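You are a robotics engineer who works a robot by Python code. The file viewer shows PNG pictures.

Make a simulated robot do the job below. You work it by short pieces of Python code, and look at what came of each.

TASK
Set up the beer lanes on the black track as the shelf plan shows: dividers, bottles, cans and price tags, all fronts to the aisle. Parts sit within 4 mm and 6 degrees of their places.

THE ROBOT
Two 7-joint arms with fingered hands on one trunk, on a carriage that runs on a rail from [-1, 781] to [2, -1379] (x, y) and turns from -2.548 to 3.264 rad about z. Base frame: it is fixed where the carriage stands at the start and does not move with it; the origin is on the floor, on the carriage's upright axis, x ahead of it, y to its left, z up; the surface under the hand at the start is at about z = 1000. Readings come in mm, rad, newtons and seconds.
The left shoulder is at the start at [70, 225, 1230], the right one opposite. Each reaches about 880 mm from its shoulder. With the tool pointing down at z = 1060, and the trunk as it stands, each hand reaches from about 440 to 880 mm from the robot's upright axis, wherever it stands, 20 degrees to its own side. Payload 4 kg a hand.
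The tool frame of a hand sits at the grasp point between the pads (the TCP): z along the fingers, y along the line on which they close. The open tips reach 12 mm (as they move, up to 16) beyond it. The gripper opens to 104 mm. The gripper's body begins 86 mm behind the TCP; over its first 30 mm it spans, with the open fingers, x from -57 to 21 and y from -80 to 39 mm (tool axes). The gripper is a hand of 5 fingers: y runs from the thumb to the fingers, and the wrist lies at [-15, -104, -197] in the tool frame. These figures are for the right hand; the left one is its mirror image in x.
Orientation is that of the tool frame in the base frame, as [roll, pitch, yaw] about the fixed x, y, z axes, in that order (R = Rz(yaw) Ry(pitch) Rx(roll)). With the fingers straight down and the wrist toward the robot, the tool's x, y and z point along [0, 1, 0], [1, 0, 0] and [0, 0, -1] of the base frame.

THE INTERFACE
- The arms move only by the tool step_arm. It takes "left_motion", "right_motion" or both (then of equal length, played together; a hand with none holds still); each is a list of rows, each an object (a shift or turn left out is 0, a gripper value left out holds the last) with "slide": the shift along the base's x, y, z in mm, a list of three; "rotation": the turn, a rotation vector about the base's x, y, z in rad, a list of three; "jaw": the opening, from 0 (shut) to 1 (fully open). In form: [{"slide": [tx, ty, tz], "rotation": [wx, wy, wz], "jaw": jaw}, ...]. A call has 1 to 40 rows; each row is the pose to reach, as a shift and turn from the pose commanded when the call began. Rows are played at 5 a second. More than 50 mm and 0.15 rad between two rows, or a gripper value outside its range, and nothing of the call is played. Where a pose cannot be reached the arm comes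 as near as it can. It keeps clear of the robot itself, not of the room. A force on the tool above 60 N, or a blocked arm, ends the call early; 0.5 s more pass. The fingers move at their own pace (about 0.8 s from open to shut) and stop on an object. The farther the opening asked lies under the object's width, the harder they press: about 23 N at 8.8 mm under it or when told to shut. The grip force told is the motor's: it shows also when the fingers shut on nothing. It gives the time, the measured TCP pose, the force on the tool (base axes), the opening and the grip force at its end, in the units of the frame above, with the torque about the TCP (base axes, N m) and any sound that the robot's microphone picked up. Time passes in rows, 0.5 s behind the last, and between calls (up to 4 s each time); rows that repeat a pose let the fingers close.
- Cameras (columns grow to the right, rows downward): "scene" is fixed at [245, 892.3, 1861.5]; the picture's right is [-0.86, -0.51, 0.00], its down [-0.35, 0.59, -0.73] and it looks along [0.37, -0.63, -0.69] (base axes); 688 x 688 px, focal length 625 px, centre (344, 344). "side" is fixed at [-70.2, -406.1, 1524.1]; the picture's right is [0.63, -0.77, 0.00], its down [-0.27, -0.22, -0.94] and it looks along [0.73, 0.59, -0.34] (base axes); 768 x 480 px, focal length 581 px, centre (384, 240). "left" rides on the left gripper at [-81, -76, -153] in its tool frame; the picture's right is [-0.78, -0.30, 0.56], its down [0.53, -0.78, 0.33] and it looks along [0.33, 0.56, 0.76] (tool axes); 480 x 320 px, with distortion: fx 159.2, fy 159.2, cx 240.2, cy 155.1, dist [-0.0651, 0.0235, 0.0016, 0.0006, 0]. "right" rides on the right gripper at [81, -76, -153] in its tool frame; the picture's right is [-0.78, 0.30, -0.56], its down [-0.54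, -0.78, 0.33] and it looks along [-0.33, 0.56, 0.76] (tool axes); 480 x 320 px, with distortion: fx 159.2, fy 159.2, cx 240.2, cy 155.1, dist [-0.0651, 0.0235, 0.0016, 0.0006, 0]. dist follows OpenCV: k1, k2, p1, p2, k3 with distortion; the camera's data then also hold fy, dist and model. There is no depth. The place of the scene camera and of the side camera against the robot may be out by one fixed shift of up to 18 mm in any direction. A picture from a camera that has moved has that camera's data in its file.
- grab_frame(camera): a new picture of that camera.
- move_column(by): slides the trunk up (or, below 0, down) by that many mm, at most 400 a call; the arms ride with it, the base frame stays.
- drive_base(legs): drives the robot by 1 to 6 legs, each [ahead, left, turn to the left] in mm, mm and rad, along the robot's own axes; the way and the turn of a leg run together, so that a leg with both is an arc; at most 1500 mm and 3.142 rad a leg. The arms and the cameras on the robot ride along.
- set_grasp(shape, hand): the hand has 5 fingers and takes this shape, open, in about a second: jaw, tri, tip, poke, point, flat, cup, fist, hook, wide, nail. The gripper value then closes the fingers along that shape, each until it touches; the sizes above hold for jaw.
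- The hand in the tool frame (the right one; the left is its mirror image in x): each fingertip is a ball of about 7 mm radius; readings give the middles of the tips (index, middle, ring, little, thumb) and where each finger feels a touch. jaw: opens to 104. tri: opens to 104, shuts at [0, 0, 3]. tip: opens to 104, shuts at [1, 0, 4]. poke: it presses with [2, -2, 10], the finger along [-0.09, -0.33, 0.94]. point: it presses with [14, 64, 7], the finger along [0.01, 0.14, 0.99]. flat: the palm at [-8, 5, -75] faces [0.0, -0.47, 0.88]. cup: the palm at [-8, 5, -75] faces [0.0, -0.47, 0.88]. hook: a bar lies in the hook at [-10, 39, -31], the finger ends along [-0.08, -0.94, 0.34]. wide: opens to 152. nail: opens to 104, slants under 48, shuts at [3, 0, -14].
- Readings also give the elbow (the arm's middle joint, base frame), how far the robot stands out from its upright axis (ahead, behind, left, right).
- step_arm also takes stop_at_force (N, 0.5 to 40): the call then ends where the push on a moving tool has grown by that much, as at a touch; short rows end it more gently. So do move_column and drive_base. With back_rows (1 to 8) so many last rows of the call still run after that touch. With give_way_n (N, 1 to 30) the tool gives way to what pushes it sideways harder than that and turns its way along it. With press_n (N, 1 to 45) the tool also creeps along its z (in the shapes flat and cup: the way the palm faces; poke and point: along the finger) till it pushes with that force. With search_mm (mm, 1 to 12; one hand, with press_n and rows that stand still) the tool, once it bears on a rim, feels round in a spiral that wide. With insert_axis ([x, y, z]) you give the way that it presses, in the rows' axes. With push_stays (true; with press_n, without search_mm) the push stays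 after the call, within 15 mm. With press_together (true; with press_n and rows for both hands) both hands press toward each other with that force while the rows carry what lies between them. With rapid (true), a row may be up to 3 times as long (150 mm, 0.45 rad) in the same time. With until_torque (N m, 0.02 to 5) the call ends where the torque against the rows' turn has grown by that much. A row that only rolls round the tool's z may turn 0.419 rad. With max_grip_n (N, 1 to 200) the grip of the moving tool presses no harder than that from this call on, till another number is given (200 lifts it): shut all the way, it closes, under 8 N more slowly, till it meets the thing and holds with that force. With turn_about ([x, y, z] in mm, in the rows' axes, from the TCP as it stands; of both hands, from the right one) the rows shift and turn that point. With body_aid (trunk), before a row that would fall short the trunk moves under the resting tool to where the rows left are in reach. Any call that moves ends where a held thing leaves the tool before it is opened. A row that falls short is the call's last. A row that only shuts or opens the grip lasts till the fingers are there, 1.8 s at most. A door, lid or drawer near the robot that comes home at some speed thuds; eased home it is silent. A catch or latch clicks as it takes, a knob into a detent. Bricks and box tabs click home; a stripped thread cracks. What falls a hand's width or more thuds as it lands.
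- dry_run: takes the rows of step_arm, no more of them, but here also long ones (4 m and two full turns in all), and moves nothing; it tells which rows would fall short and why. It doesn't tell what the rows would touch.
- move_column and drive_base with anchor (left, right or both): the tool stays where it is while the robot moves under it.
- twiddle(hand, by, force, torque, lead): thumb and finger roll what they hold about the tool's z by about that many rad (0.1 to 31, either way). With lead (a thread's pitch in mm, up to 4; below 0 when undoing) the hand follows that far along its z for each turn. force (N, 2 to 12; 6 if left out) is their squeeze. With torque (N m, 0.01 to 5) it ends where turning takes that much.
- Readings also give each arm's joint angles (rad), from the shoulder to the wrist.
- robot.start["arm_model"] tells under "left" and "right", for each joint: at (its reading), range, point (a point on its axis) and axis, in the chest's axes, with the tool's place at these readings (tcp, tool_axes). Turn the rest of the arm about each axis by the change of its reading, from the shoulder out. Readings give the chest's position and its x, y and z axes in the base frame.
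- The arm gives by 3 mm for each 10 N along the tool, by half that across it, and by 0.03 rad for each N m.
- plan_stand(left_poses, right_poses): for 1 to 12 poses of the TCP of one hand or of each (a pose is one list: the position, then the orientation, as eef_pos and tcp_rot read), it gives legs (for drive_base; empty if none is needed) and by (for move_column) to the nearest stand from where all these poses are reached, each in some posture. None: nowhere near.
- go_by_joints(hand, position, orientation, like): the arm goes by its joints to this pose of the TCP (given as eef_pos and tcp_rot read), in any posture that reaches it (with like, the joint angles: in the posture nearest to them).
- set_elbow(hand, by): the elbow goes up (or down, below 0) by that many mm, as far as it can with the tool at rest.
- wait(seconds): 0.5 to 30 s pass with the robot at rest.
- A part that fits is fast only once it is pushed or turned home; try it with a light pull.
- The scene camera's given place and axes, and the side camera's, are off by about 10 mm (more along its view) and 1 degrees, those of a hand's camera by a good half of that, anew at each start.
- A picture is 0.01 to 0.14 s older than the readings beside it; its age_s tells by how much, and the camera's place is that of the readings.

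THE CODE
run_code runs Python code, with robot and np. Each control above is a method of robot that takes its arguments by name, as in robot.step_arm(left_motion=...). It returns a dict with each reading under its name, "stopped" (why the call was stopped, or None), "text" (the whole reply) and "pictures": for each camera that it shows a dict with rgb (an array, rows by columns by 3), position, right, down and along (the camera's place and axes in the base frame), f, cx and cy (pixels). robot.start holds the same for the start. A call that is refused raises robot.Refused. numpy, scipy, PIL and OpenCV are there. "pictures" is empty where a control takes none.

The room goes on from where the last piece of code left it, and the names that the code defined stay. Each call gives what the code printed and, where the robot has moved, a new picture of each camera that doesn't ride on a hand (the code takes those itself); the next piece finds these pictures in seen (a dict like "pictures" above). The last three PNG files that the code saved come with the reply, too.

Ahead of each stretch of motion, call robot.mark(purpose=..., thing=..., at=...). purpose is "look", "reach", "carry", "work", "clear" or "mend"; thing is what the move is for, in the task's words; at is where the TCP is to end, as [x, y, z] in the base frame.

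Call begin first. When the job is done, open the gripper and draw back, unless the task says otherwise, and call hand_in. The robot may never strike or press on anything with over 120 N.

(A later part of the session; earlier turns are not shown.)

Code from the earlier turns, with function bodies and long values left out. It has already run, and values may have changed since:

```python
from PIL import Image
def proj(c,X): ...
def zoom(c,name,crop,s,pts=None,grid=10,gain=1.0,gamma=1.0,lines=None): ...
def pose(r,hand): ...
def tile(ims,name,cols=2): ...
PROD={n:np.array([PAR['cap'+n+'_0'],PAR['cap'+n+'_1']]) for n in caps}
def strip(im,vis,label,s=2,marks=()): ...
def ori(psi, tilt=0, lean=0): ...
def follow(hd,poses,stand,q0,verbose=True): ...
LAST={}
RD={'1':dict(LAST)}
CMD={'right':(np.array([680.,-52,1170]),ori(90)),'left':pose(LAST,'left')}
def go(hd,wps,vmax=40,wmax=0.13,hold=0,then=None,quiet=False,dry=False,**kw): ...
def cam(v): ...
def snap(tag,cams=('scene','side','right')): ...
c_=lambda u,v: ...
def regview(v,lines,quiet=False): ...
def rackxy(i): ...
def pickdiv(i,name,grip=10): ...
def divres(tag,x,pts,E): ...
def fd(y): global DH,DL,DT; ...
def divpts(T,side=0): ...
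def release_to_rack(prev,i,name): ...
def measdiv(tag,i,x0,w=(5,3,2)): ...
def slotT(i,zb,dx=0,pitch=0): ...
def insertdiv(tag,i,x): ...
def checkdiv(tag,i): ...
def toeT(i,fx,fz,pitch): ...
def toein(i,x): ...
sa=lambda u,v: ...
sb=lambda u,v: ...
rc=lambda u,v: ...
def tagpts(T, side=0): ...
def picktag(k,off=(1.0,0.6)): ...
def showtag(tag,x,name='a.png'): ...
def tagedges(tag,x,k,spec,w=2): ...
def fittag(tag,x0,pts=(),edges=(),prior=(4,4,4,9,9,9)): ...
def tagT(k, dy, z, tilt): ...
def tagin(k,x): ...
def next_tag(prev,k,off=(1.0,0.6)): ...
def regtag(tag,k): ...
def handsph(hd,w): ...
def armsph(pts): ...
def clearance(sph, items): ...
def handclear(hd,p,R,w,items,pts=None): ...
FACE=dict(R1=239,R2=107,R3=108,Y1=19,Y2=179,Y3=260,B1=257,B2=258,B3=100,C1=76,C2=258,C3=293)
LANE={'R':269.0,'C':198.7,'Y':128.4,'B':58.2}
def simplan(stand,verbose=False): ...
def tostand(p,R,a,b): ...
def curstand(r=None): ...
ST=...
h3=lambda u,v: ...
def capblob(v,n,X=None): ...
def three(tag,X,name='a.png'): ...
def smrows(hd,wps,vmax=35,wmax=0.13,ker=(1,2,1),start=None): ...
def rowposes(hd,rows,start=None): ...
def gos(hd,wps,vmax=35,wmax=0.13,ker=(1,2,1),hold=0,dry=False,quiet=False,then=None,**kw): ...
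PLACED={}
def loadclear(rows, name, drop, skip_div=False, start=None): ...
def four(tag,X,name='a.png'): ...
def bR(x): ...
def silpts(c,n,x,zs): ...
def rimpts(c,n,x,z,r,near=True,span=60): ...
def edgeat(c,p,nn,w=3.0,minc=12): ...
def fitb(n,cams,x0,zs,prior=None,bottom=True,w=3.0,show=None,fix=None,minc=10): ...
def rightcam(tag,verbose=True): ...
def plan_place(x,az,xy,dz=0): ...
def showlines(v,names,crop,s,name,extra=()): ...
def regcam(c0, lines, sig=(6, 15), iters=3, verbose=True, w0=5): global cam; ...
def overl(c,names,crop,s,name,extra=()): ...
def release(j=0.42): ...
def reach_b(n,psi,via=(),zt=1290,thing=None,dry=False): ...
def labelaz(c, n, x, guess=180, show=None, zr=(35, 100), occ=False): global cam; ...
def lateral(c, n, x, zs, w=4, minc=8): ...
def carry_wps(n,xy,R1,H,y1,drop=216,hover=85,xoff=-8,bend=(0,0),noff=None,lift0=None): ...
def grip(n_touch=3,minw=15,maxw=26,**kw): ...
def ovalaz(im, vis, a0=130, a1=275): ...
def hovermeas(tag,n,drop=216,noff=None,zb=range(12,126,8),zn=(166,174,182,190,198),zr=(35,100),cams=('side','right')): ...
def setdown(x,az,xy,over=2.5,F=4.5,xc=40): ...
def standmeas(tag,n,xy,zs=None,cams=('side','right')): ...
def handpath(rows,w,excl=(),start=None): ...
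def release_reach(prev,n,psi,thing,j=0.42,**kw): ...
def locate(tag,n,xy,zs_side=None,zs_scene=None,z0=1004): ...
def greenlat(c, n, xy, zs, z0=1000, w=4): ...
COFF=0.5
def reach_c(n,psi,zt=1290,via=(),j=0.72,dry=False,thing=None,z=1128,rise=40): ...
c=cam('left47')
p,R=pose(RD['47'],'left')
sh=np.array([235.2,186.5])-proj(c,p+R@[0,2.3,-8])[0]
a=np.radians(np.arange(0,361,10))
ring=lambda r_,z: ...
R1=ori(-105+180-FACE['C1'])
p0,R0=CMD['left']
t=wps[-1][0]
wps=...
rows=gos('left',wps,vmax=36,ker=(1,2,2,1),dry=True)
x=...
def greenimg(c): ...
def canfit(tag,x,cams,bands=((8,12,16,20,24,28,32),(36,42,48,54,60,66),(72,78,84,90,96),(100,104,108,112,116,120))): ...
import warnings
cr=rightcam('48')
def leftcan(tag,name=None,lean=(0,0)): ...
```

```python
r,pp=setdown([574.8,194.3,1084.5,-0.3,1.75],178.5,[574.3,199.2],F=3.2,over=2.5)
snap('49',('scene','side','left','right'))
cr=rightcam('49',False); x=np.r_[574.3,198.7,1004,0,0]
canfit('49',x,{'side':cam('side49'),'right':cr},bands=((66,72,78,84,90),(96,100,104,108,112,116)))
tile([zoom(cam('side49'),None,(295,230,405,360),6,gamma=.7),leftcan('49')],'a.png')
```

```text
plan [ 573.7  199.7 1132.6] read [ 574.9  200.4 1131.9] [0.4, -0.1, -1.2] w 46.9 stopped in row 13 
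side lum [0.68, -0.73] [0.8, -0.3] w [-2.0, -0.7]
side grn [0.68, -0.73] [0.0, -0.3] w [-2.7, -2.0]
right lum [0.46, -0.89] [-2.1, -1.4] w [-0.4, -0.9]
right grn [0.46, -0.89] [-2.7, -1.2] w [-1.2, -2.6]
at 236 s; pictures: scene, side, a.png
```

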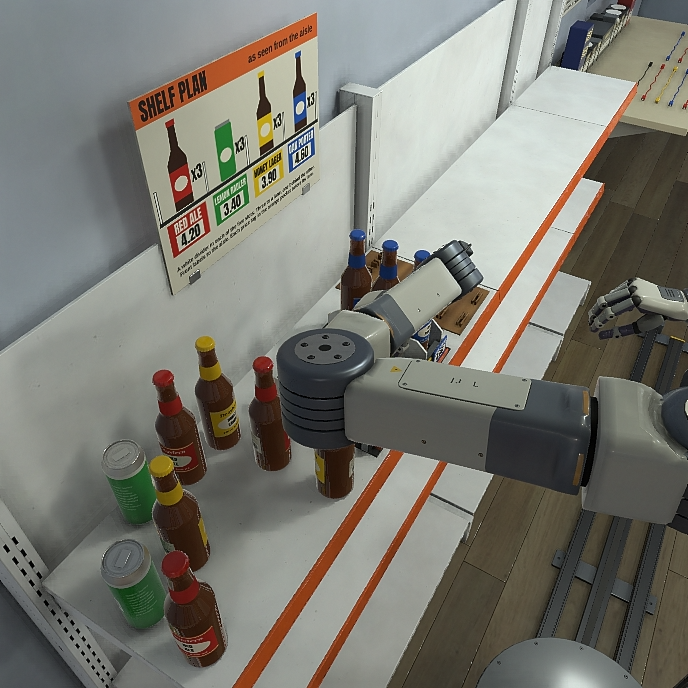

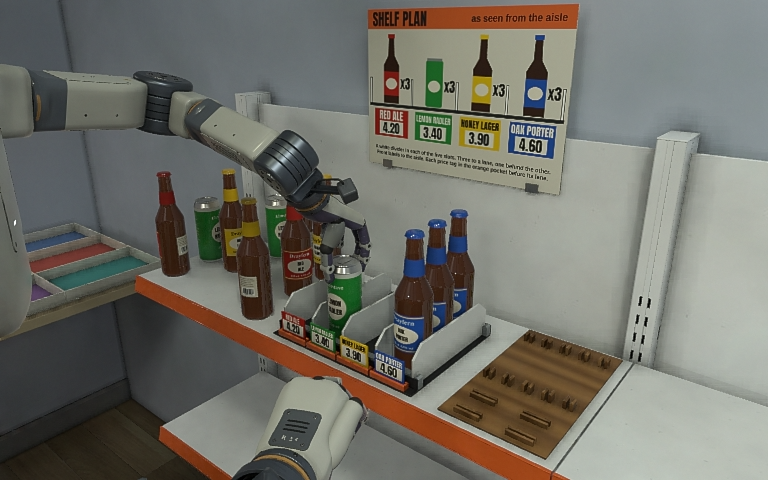

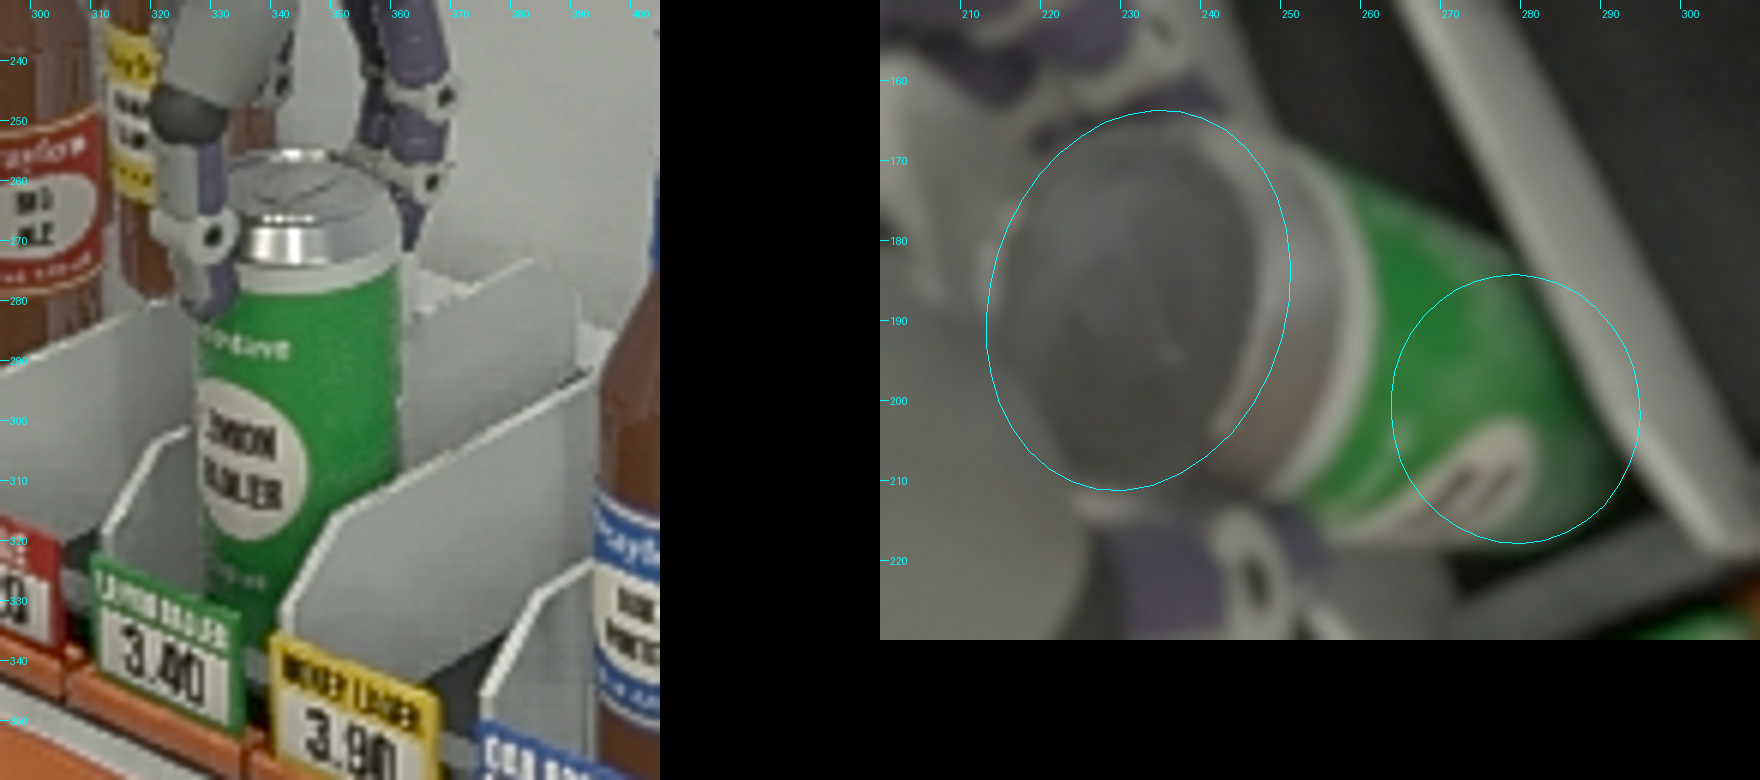

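```python
PROD['C1']=np.array([575.0,199.8]); PLACED['C1']=1
PROD['C2']=np.array([770.8,591.3]); PROD['C3']=np.array([657.4,701.3])
def armpath(rows,excl=(),w=60,step=2):
    it={k:np.r_[q,1004 if k in PLACED else 1000] for k,q in PROD.items() if k not in excl}
    P=rowposes('left',rows)[1::step]+[rowposes('left',rows)[-1]]; o=follow('left',P,ST,LAST['left_joint angles'],verbose=False)
    g=[clearance(armsph(q[3]),it) for q in o]; i=int(np.argmin([q[0] for q in g])); return round(float(g[i][0]),1),g[i][1],i
def reach_c(n,psi,zt=1290,via=(),j=0.72,dry=False,thing=None,z=1128,rise=45,lead=70):
    p0,R0=CMD['left']; R=ori(psi); p=np.r_[PROD[n],z]-R[:,1]*COFF
    d=p[:2]-p0[:2]; d/=np.linalg.norm(d)
    wps=[(p0+[0,0,rise],R0,None,22),(np.r_[p0[:2]+d*lead,zt-10],R0,j)]+list(via)+[(np.r_[p[:2]-d*25,zt],R),(p+[0,0,115],R,None,34),(p+[0,0,35],R,None,26),(p,R,None,12)]
    if not dry: robot.mark(purpose='reach',thing=thing,at=p.tolist())
    return gos('left',wps,vmax=45,wmax=.145,ker=(1,2,1),hold=1,dry=dry)
rows=reach_c('C2',-12,dry=True); hp=handpath(rows,75,('C1','C2')); ap=armpath(rows); print(hp,ap)
for ps in(-25,-12,0): print(ps,handclear('left',np.r_[PROD['C2'],1128],ori(ps),75,{k:np.r_[q,1000] for k,q in PROD.items() if k!='C2'}))
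```

```text
24 every row is in reach
left fingertips at the last pose, as now bent (base frame): [[800.0, 577.0, 1125.0], [804.0, 594.0, 1125.0], [771.0, 618.0, 1194.0], [773.0, 630.0, 1199.0], [739.0, 599.0, 1126.0]]
(19.8, 'wall', 'row', 17, 'last', 19.8, 'wall') (53.5, 'Y3', 12)
-25 (np.float64(20.706277440647796), 'wall')
-12 (np.float64(19.334005148885126), 'wall')
0 (np.float64(18.41989874411425), 'Y3')
at 236 s; pictures: scene, side
```

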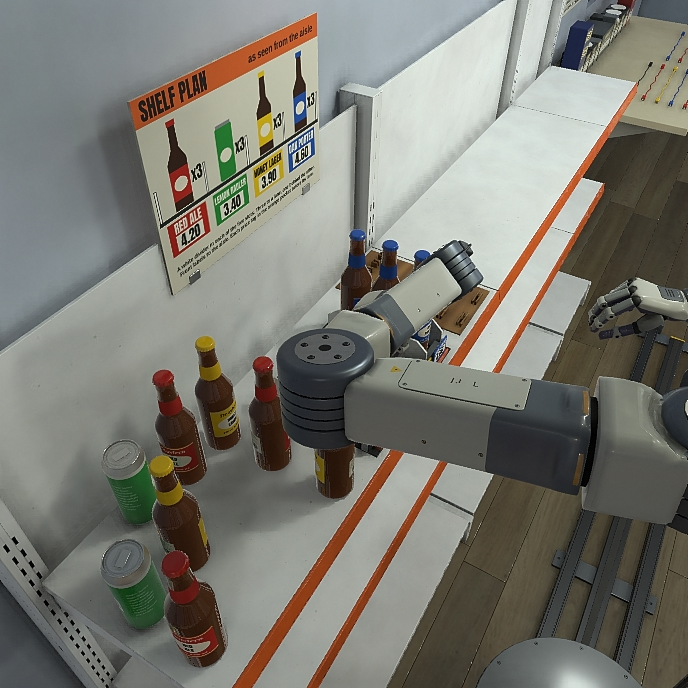

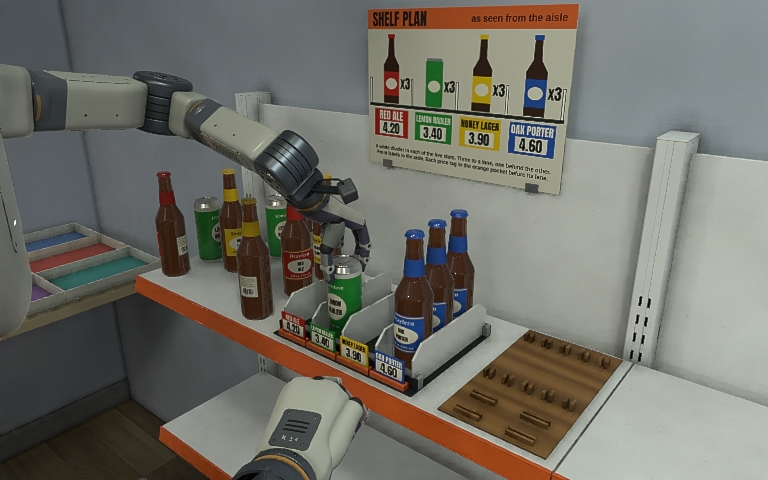

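```python
def reach_c(n,psi,zt=1290,via=(),j=0.72,dry=False,thing=None,z=1128,rise=45,lead=70,stop=45):
    p0,R0=CMD['left']; R=ori(psi); p=np.r_[PROD[n],z]-R[:,1]*COFF
    d=p[:2]-p0[:2]; d/=np.linalg.norm(d)
    wps=[(p0+[0,0,rise],R0,None,22),(np.r_[p0[:2]+d*lead,zt-10],R0,j)]+list(via)+[(np.r_[p[:2]-d*25,zt],R),(p+[0,0,115],R,None,34),(p+[0,0,stop],R,None,24)]
    if not dry: robot.mark(purpose='reach',thing=thing,at=p.tolist())
    return gos('left',wps,vmax=45,wmax=.145,ker=(1,2,1),hold=0,dry=dry)
robot.mark(purpose='clear',thing='first Lemon Radler can',at=(CMD['left'][0]+[0,0,45]).tolist())
r=release(.72); print('open',r['left_width'],r['left_contact_force']); assert r['left_width']>70 and r['stopped'] is None
r=reach_c('C2',-12,thing='second Lemon Radler can')
snap('50',('scene','side','left','right'))
tile([zoom(cam('side50'),None,(170,80,340,280),4.5,gamma=.7),zoom(cam('scene50'),None,(60,370,240,570),4.5,gamma=.7)],'a.png')
Image.fromarray(cam('left50')['rgb']).resize((1440,960),Image.BICUBIC).save('c.png')
```

```text
open 76.4 [0.2, 0.6, -0.6]
t=241.4 stopped=None
 left p=[ 771.3  592.5 1173.4] yaw/rx/ry=[-12.1  -0.2  -0.3] F=[-0.1, 0.2, -0.8] T=[0.01, 0.04, -0.02] w=76.1 g=0.0 q=[ 1.41  1.25 -1.54  1.25  1.46 -0.79  0.18]
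 left joints allow a turn about the tool's z of: [1.047, -2.094]
at 241 s; pictures: scene, side, a.png, c.png
```

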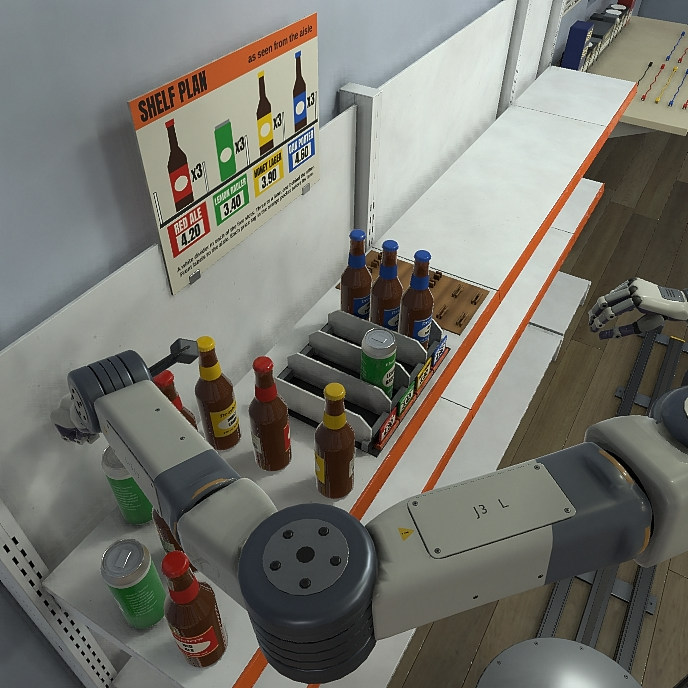

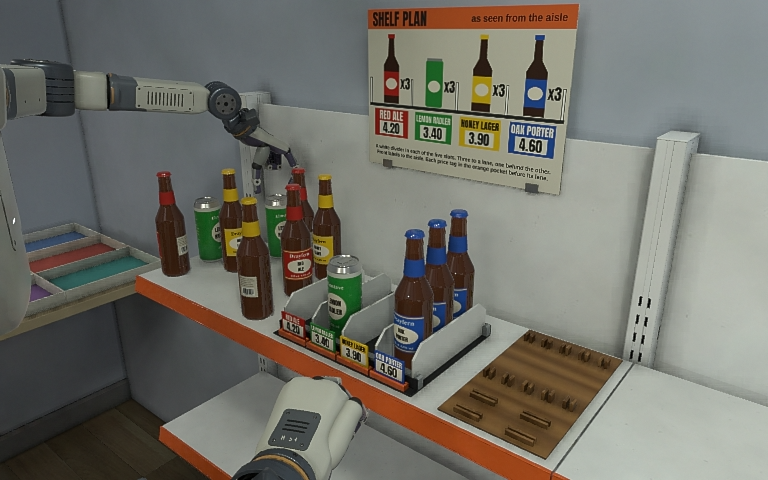

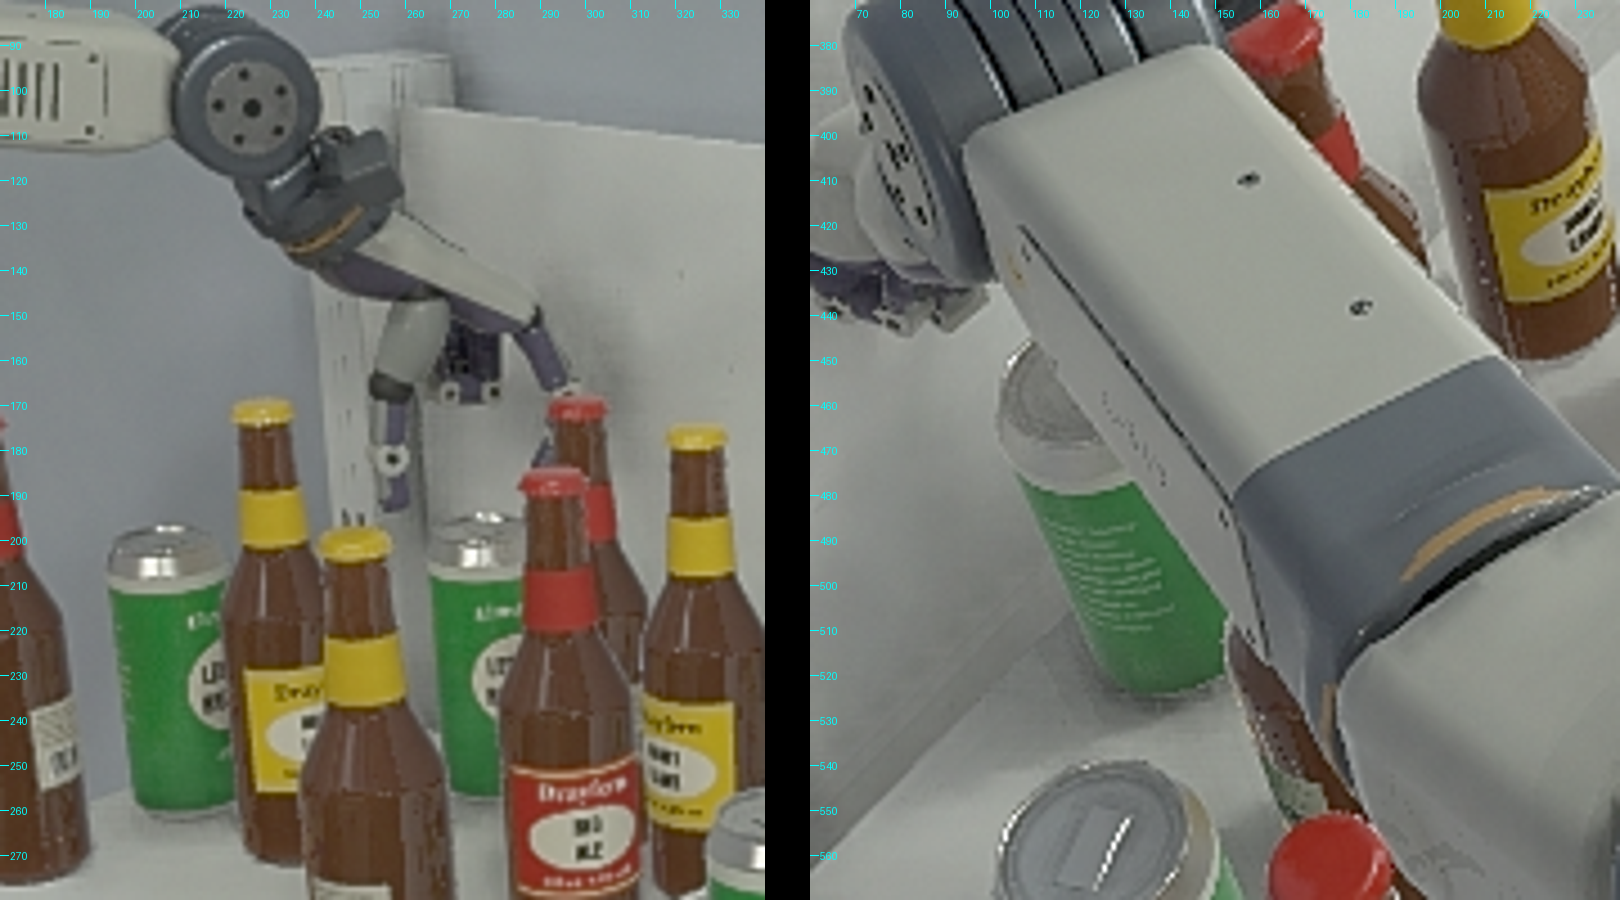

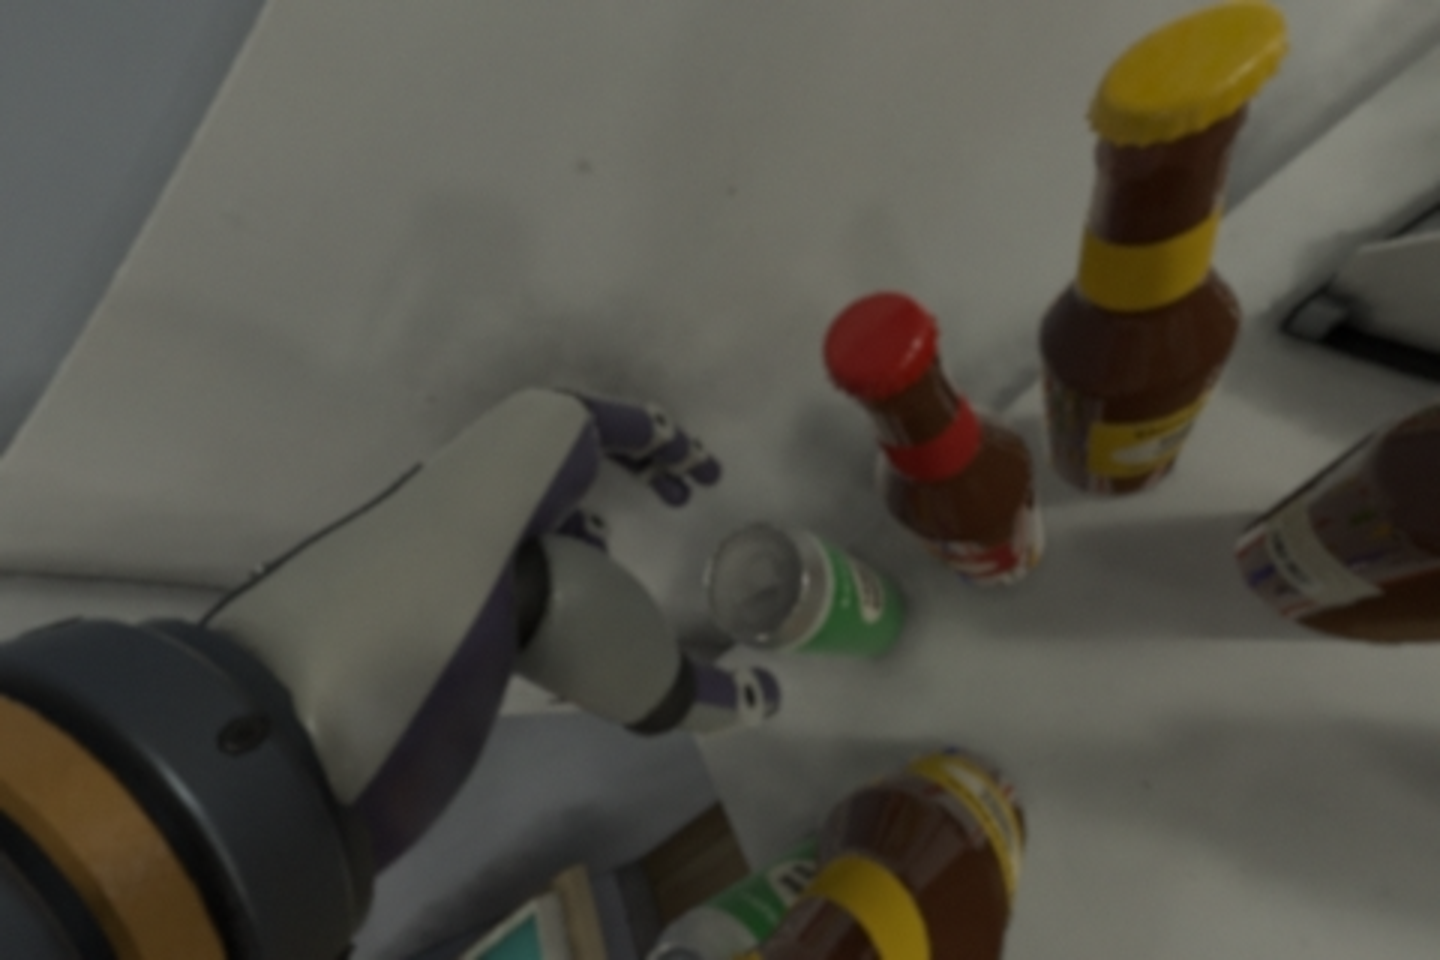

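```python
def locate_c(tag,n,xy,zs=(70,76,82,88,94,100,106,112,118,122)):
    x=np.r_[xy,1004,0,0]; res=[]
    for f in(lambda c:c,greenimg):
        y=x.copy()
        for it in range(2):
            a=lateral(f(cam('side'+tag)),n,y,list(zs),w=3); b=lateral(f(cam('scene'+tag)),n,y,list(zs),w=3)
            y[:2]+=np.linalg.solve(np.array([a[1],b[1]]),[a[0],b[0]])
        res.append(y[:2]); print(n,y[:2].round(1),'w',round(a[2],1),round(b[2],1),end=' | ')
    print(); return np.r_[np.mean(res,0),1004,0,0]
x=locate_c('50','C1',PROD['C1'])
ims=[]
for k in('scene50','side50'):
    im,vis=labelaz(cam(k),'C1',x,zr=(40,110)); ims.append(strip(im,vis,k,s=4,marks=[133.5,180,226.5]).crop((320,0,1120,280)))
tile(ims,'b.png',2)
p,R=CMD['left']
r=go('left',[(p-[0,0,45],R)],vmax=12,stop_at_force=4,quiet=True); print(r['stopped'],r['left_eef_pos'],r['left_contact_force'])
snap('51',('scene','side','left','right'))
tile([leftcan('51'),zoom(cam('side51'),None,(200,110,340,250),4.5,gamma=.7)],'a.png')
p0,R0=CMD['left']; R1=ori(-12+180-FACE['C2'])
wps=carry_wps('C2',[636.7,LANE['C']],R1,250,385,drop=128,hover=85,xoff=8,noff=COFF)
rows=gos('left',wps,vmax=38,ker=(1,2,2,1),dry=True); print(loadclear(rows,'C2',128),handpath(rows,58,('C2',)),armpath(rows))
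```

```text
C1 [576.6 200.8] w -0.7 -1.7 | C1 [576.6 201.3] w -1.6 -1.4 | 
None [771.6, 592.7, 1127.2] [0.8, -0.6, 0.4]
24 every row is in reach
left fingertips at the last pose, as now bent (base frame): [[636.0, 155.0, 1210.0], [654.0, 155.0, 1210.0], [671.0, 207.0, 1269.0], [682.0, 208.0, 1276.0], [645.0, 246.0, 1211.0]]
[('C1', 11), ('R2', 13), ('R1', 15), ('d1', 17)] (21.5, 'Y3', 'row', 0, 'last', 68.3, 'C1') (56.0, 'Y3', 0)
at 244 s; pictures: scene, side, b.png, a.png
```

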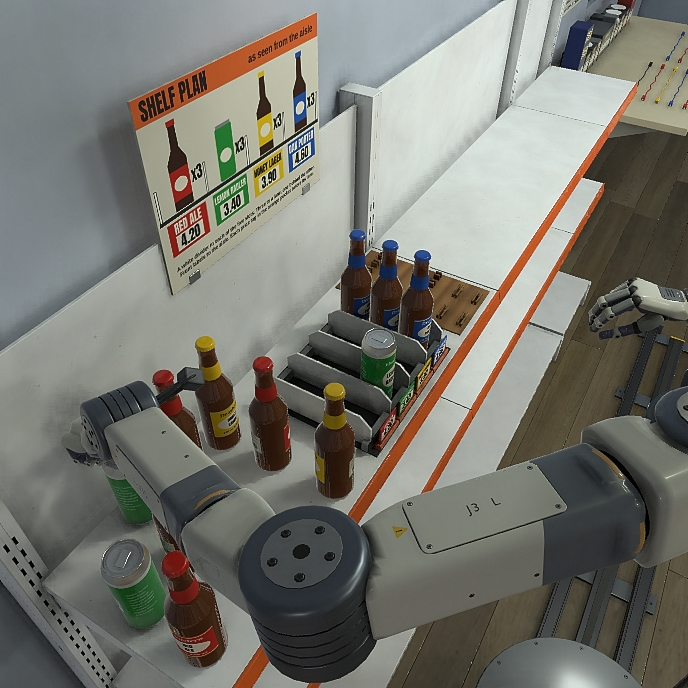

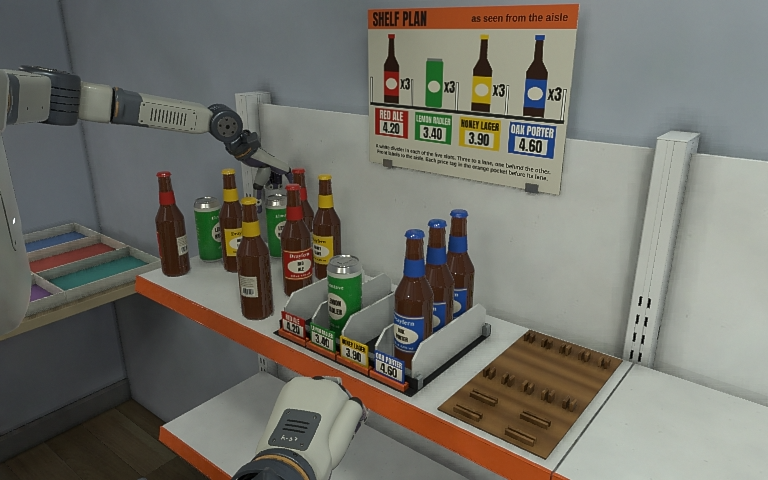

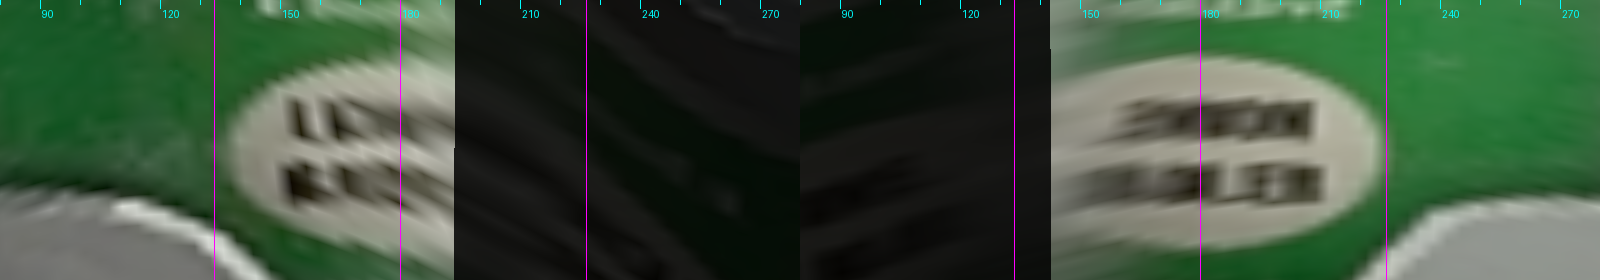

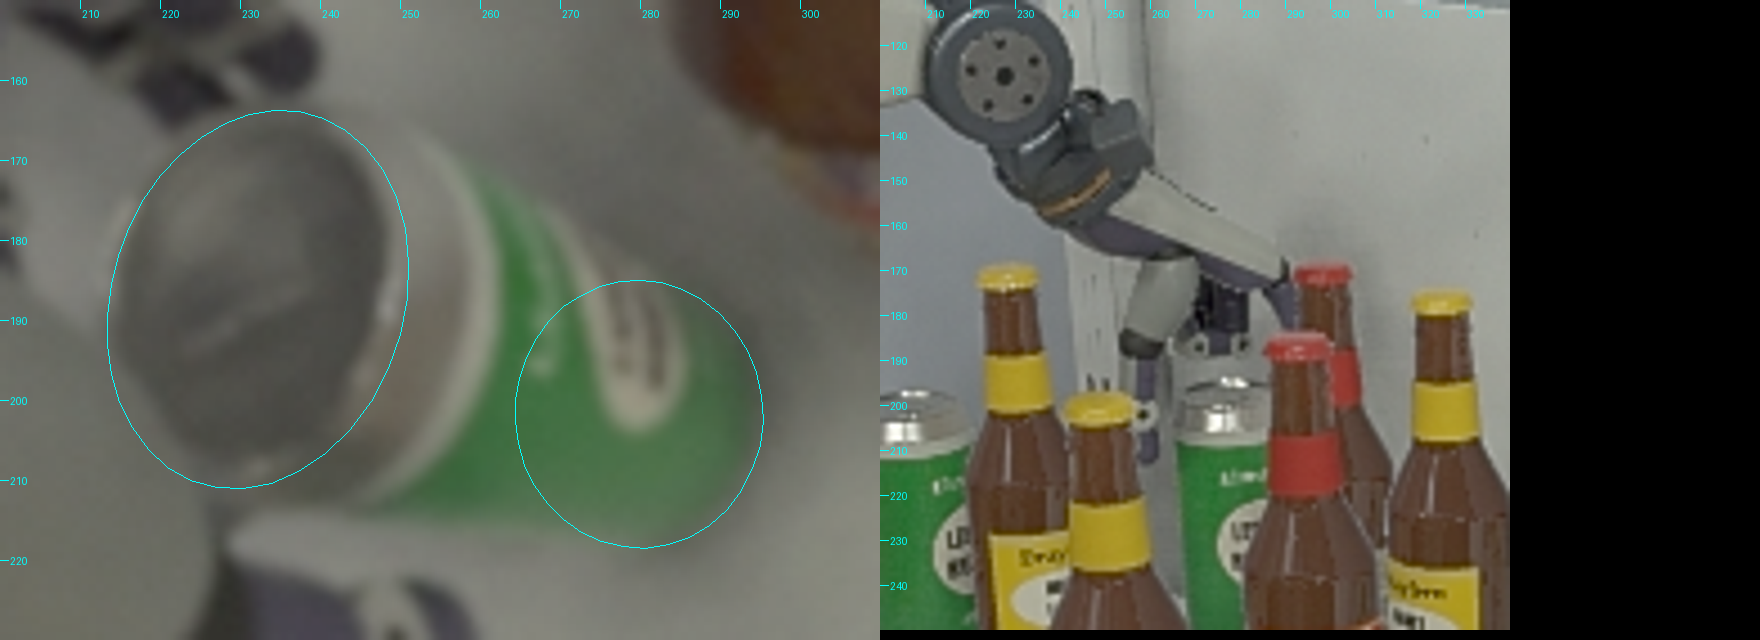

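```python
PROD['C1']=np.array([576.6,201.0])
wps=carry_wps('C2',[637.7,LANE['C']],R1,258,365,drop=128,hover=85,xoff=9,noff=COFF,lift0=215)
rows,_=smrows('left',wps,vmax=38,ker=(1,2,2,1)); lc=loadclear(rows,'C2',128); print(lc)
d=robot.dry_run(left_motion=rows)['text']; print(d[:30])
if d.startswith('every') and grip(minw=43,maxw=62):
    robot.mark(purpose='carry',thing='second Lemon Radler can to the middle of its lane',at=[637.7,LANE['C'],1132])
    r=gos('left',wps,vmax=38,ker=(1,2,2,1),hold=1)
    x,out=hovermeas('52','C2',drop=128,noff=COFF,zb=range(10,112,6),zn=(),zr=(20,115),cams=('side','right','scene'))
    canfit('52',x,{'side':cam('side52'),'right':rightcam('52',False)})
    tile([leftcan('51'),leftcan('52')],'b.png')
```

```text
[('C1', 11), ('d1', 17), ('d2', 17), ('R2', 22)]
every row is in reach
left fin
grip w=48.4 g=20.3 [[-8.2, 28.1, 3.9], [8.0, 28.6, 4.0], None, None, [0.0, -27.6, 2.9]] [-0.9, 0.2, -0.8]
t=250.6 stopped=None
 left p=[ 649.   202.3 1212.7] yaw/rx/ry=[-90.2  -0.    0.3] F=[0.4, -0.5, -3.7] T=[0.01, -0.01, -0.03] w=46.1 g=20.0 q=[ 1.46  0.69 -1.43  1.32  1.87 -1.1  -0.69]
 left_touch: [[-7.5, 27.9, 4.7], [6.7, 26.6, 3.7], None, None, [-2.3, -28.8, 3.1]]
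 left joints allow a turn about the tool's z of: [1.222, -3.665]
side dir [0.65, -0.76] low/mid/top [np.float64(-0.1), np.float64(-2.8)] width [np.float64(-3.6), np.float64(-1.3)] [(8, 5), (9, 8)]
right dir [0.41, -0.91] low/mid/top [np.float64(0.0), np.float64(-3.1)] width [np.float64(-3.8), np.float64(-0.7)] [(8, 4), (9, 9)]
scene dir [-0.86, -0.5] low/mid/top [np.float64(0.4), np.float64(-1.7)] width [np.float64(-0.1), np.float64(-0.8)] [(5, 7), (7, 9)]
oval (np.float64(130.0), np.float64(222.25))
side lum [0.65, -0.76] [-1.9, -3.4, -2.6, -2.9] w [-1.8, -1.9, -1.1, -0.6]
side grn [0.65, -0.76] [-3.1, nan, -3.3, -2.7] w [-1.5, nan, -1.4, -1.1]
right lum [0.41, -0.91] [-0.7, 0.4, -3.2, -3.1] w [-3.3, -4.2, -0.5, -0.6]
right grn [0.41, -0.91] [-2.0, nan, -3.4, -2.9] w [-3.7, nan, -2.1, -3.1]
at 251 s; pictures: scene, side, a.png, b.png
```

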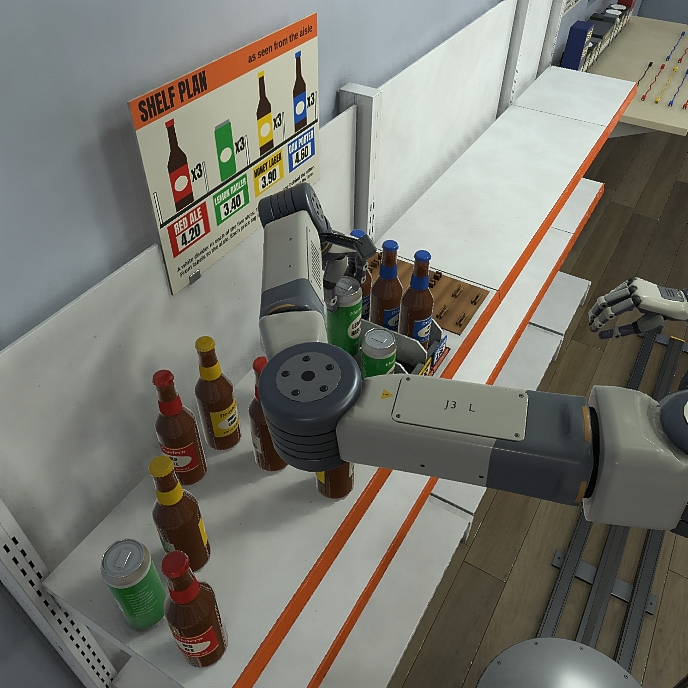

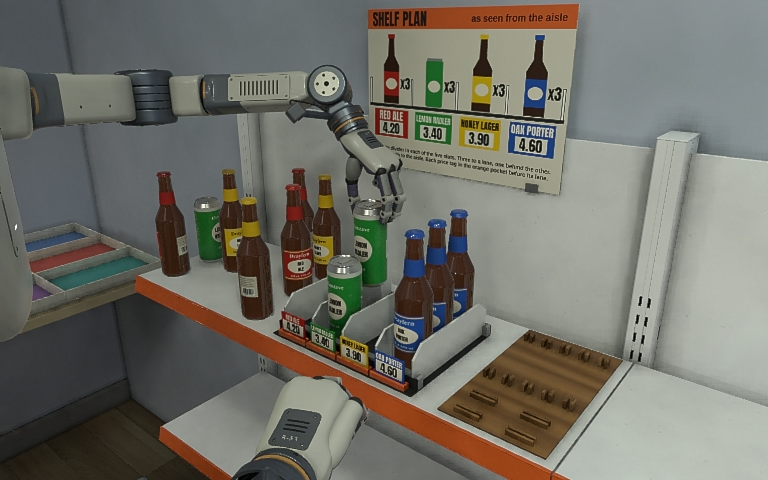

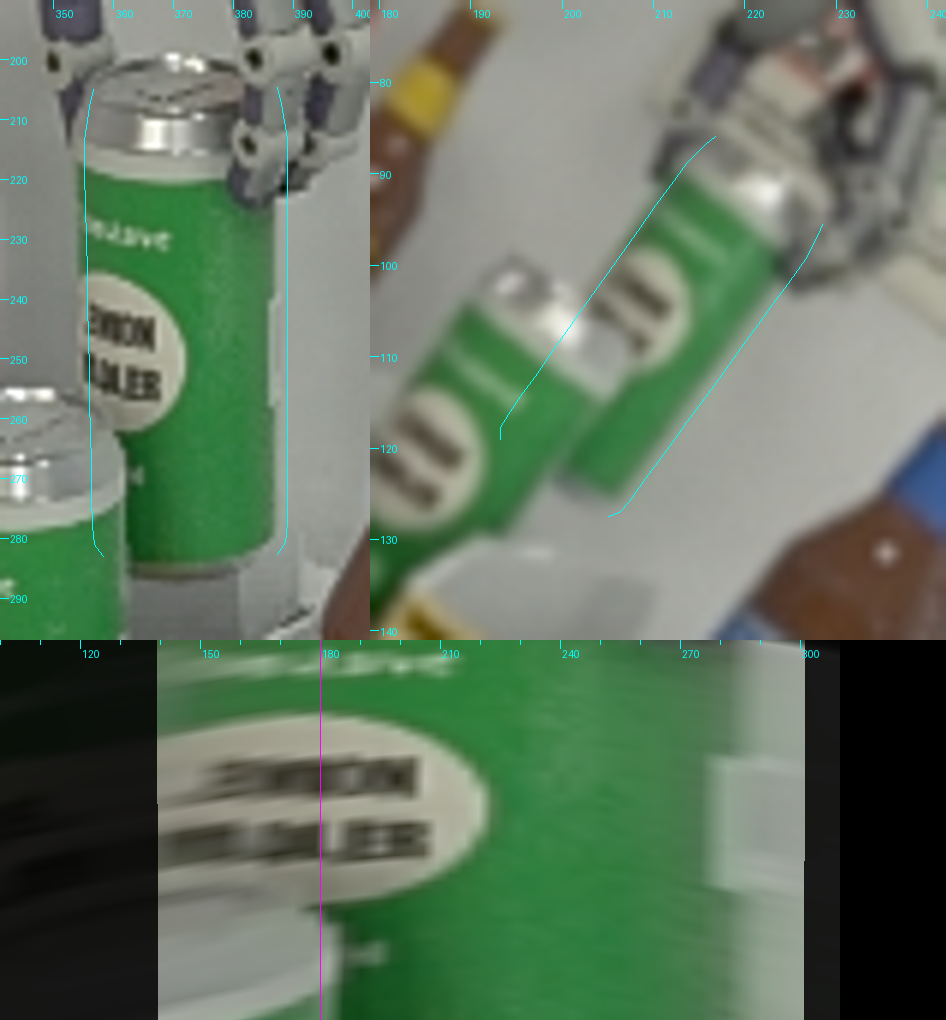

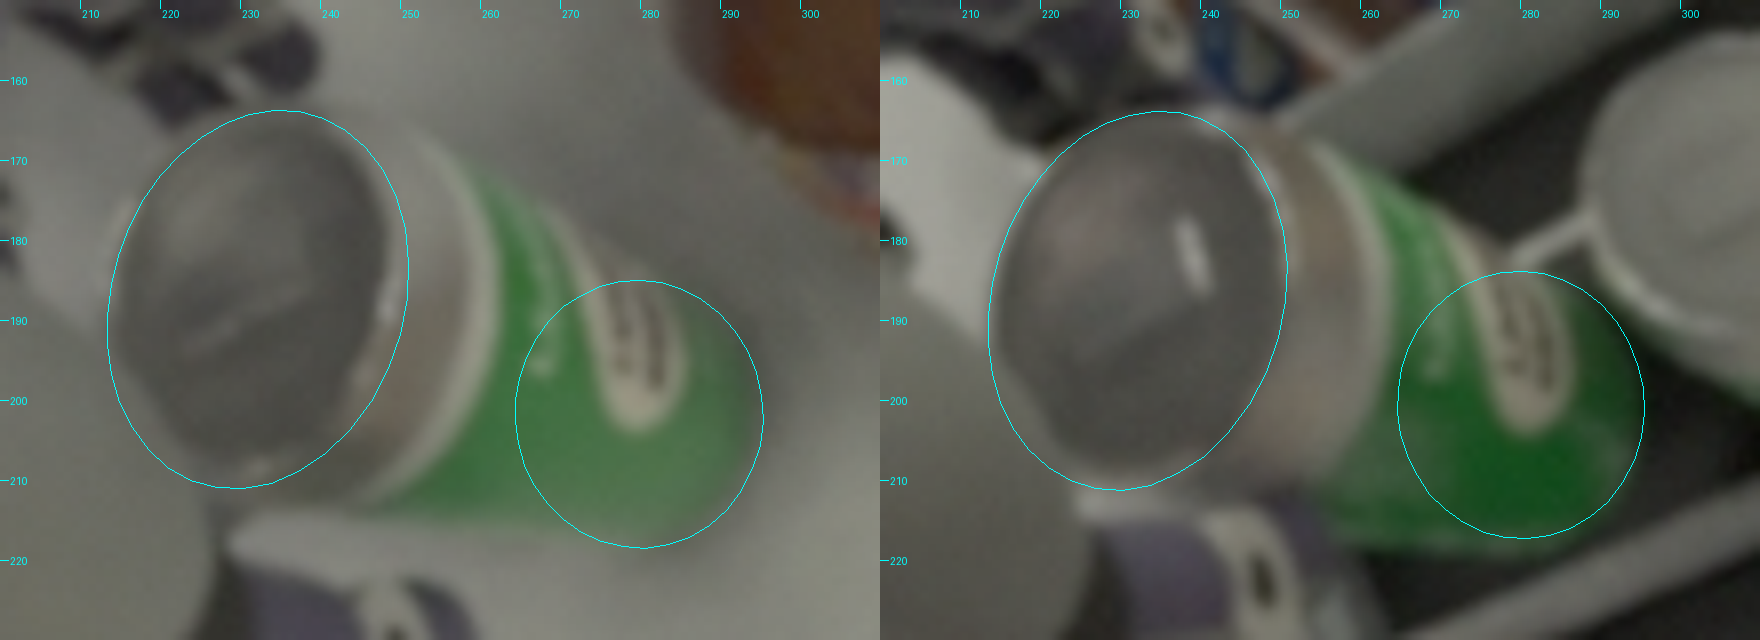

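```python
r,pp=setdown([645.9,202.4,1084.7,0.3,0],180.8,[637.6,198.7],F=3.2,over=2.5)
snap('53',('scene','side','left','right'))
x=np.r_[637.6,198.7,1004,0,0]
canfit('53',x,{'side':cam('side53'),'scene':cam('scene53')},bands=((66,72,78,84,90),(96,100,104,108,112,116)))
tile([zoom(cam('side53'),None,(305,220,415,350),6,gamma=.7),leftcan('53')],'a.png')
PROD['C2']=np.array([637.6,198.7]); PLACED['C2']=1
it={k:np.r_[q,1000] for k,q in PROD.items() if k!='C3'}
for ps in(10,23,35,50): print(ps,handclear('left',np.r_[PROD['C3'],1128],ori(ps),75,it))
rows=reach_c('C3',23,dry=True); print(handpath(rows,75,('C2','C3')),armpath(rows))
```

```text
plan [ 637.7  195.5 1132.3] read [ 638.3  196.1 1131.4] [0.8, -0.1, 0.1] w 46.1 
side lum [0.65, -0.76] [nan, -3.0] w [nan, 3.2]
side grn [0.65, -0.76] [nan, 1.8] w [nan, -2.5]
scene lum [-0.87, -0.49] [-3.4, -1.6] w [-1.1, -3.0]
scene grn [-0.87, -0.49] [0.5, -1.3] w [-3.5, -4.5]
10 (np.float64(8.751562405562908), 'R3')
23 (np.float64(8.246241294849504), 'R3')
35 (np.float64(11.29046295428983), 'R3')
50 (np.float64(18.519270104241038), 'R3')
26 every row is in reach
left fingertips at the last pose, as now bent (base frame): [[691.0, 706.0, 1170.0], [683.0, 722.0, 1170.0], [644.0, 724.0, 1240.0], [638.0, 734.0, 1245.0], [626.0, 689.0, 1171.0]]
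(27.7, 'R3', 'row', 26, 'last', 27.7, 'R3') (72.7, 'Y1', 0)
at 255 s; pictures: scene, side, a.png
```

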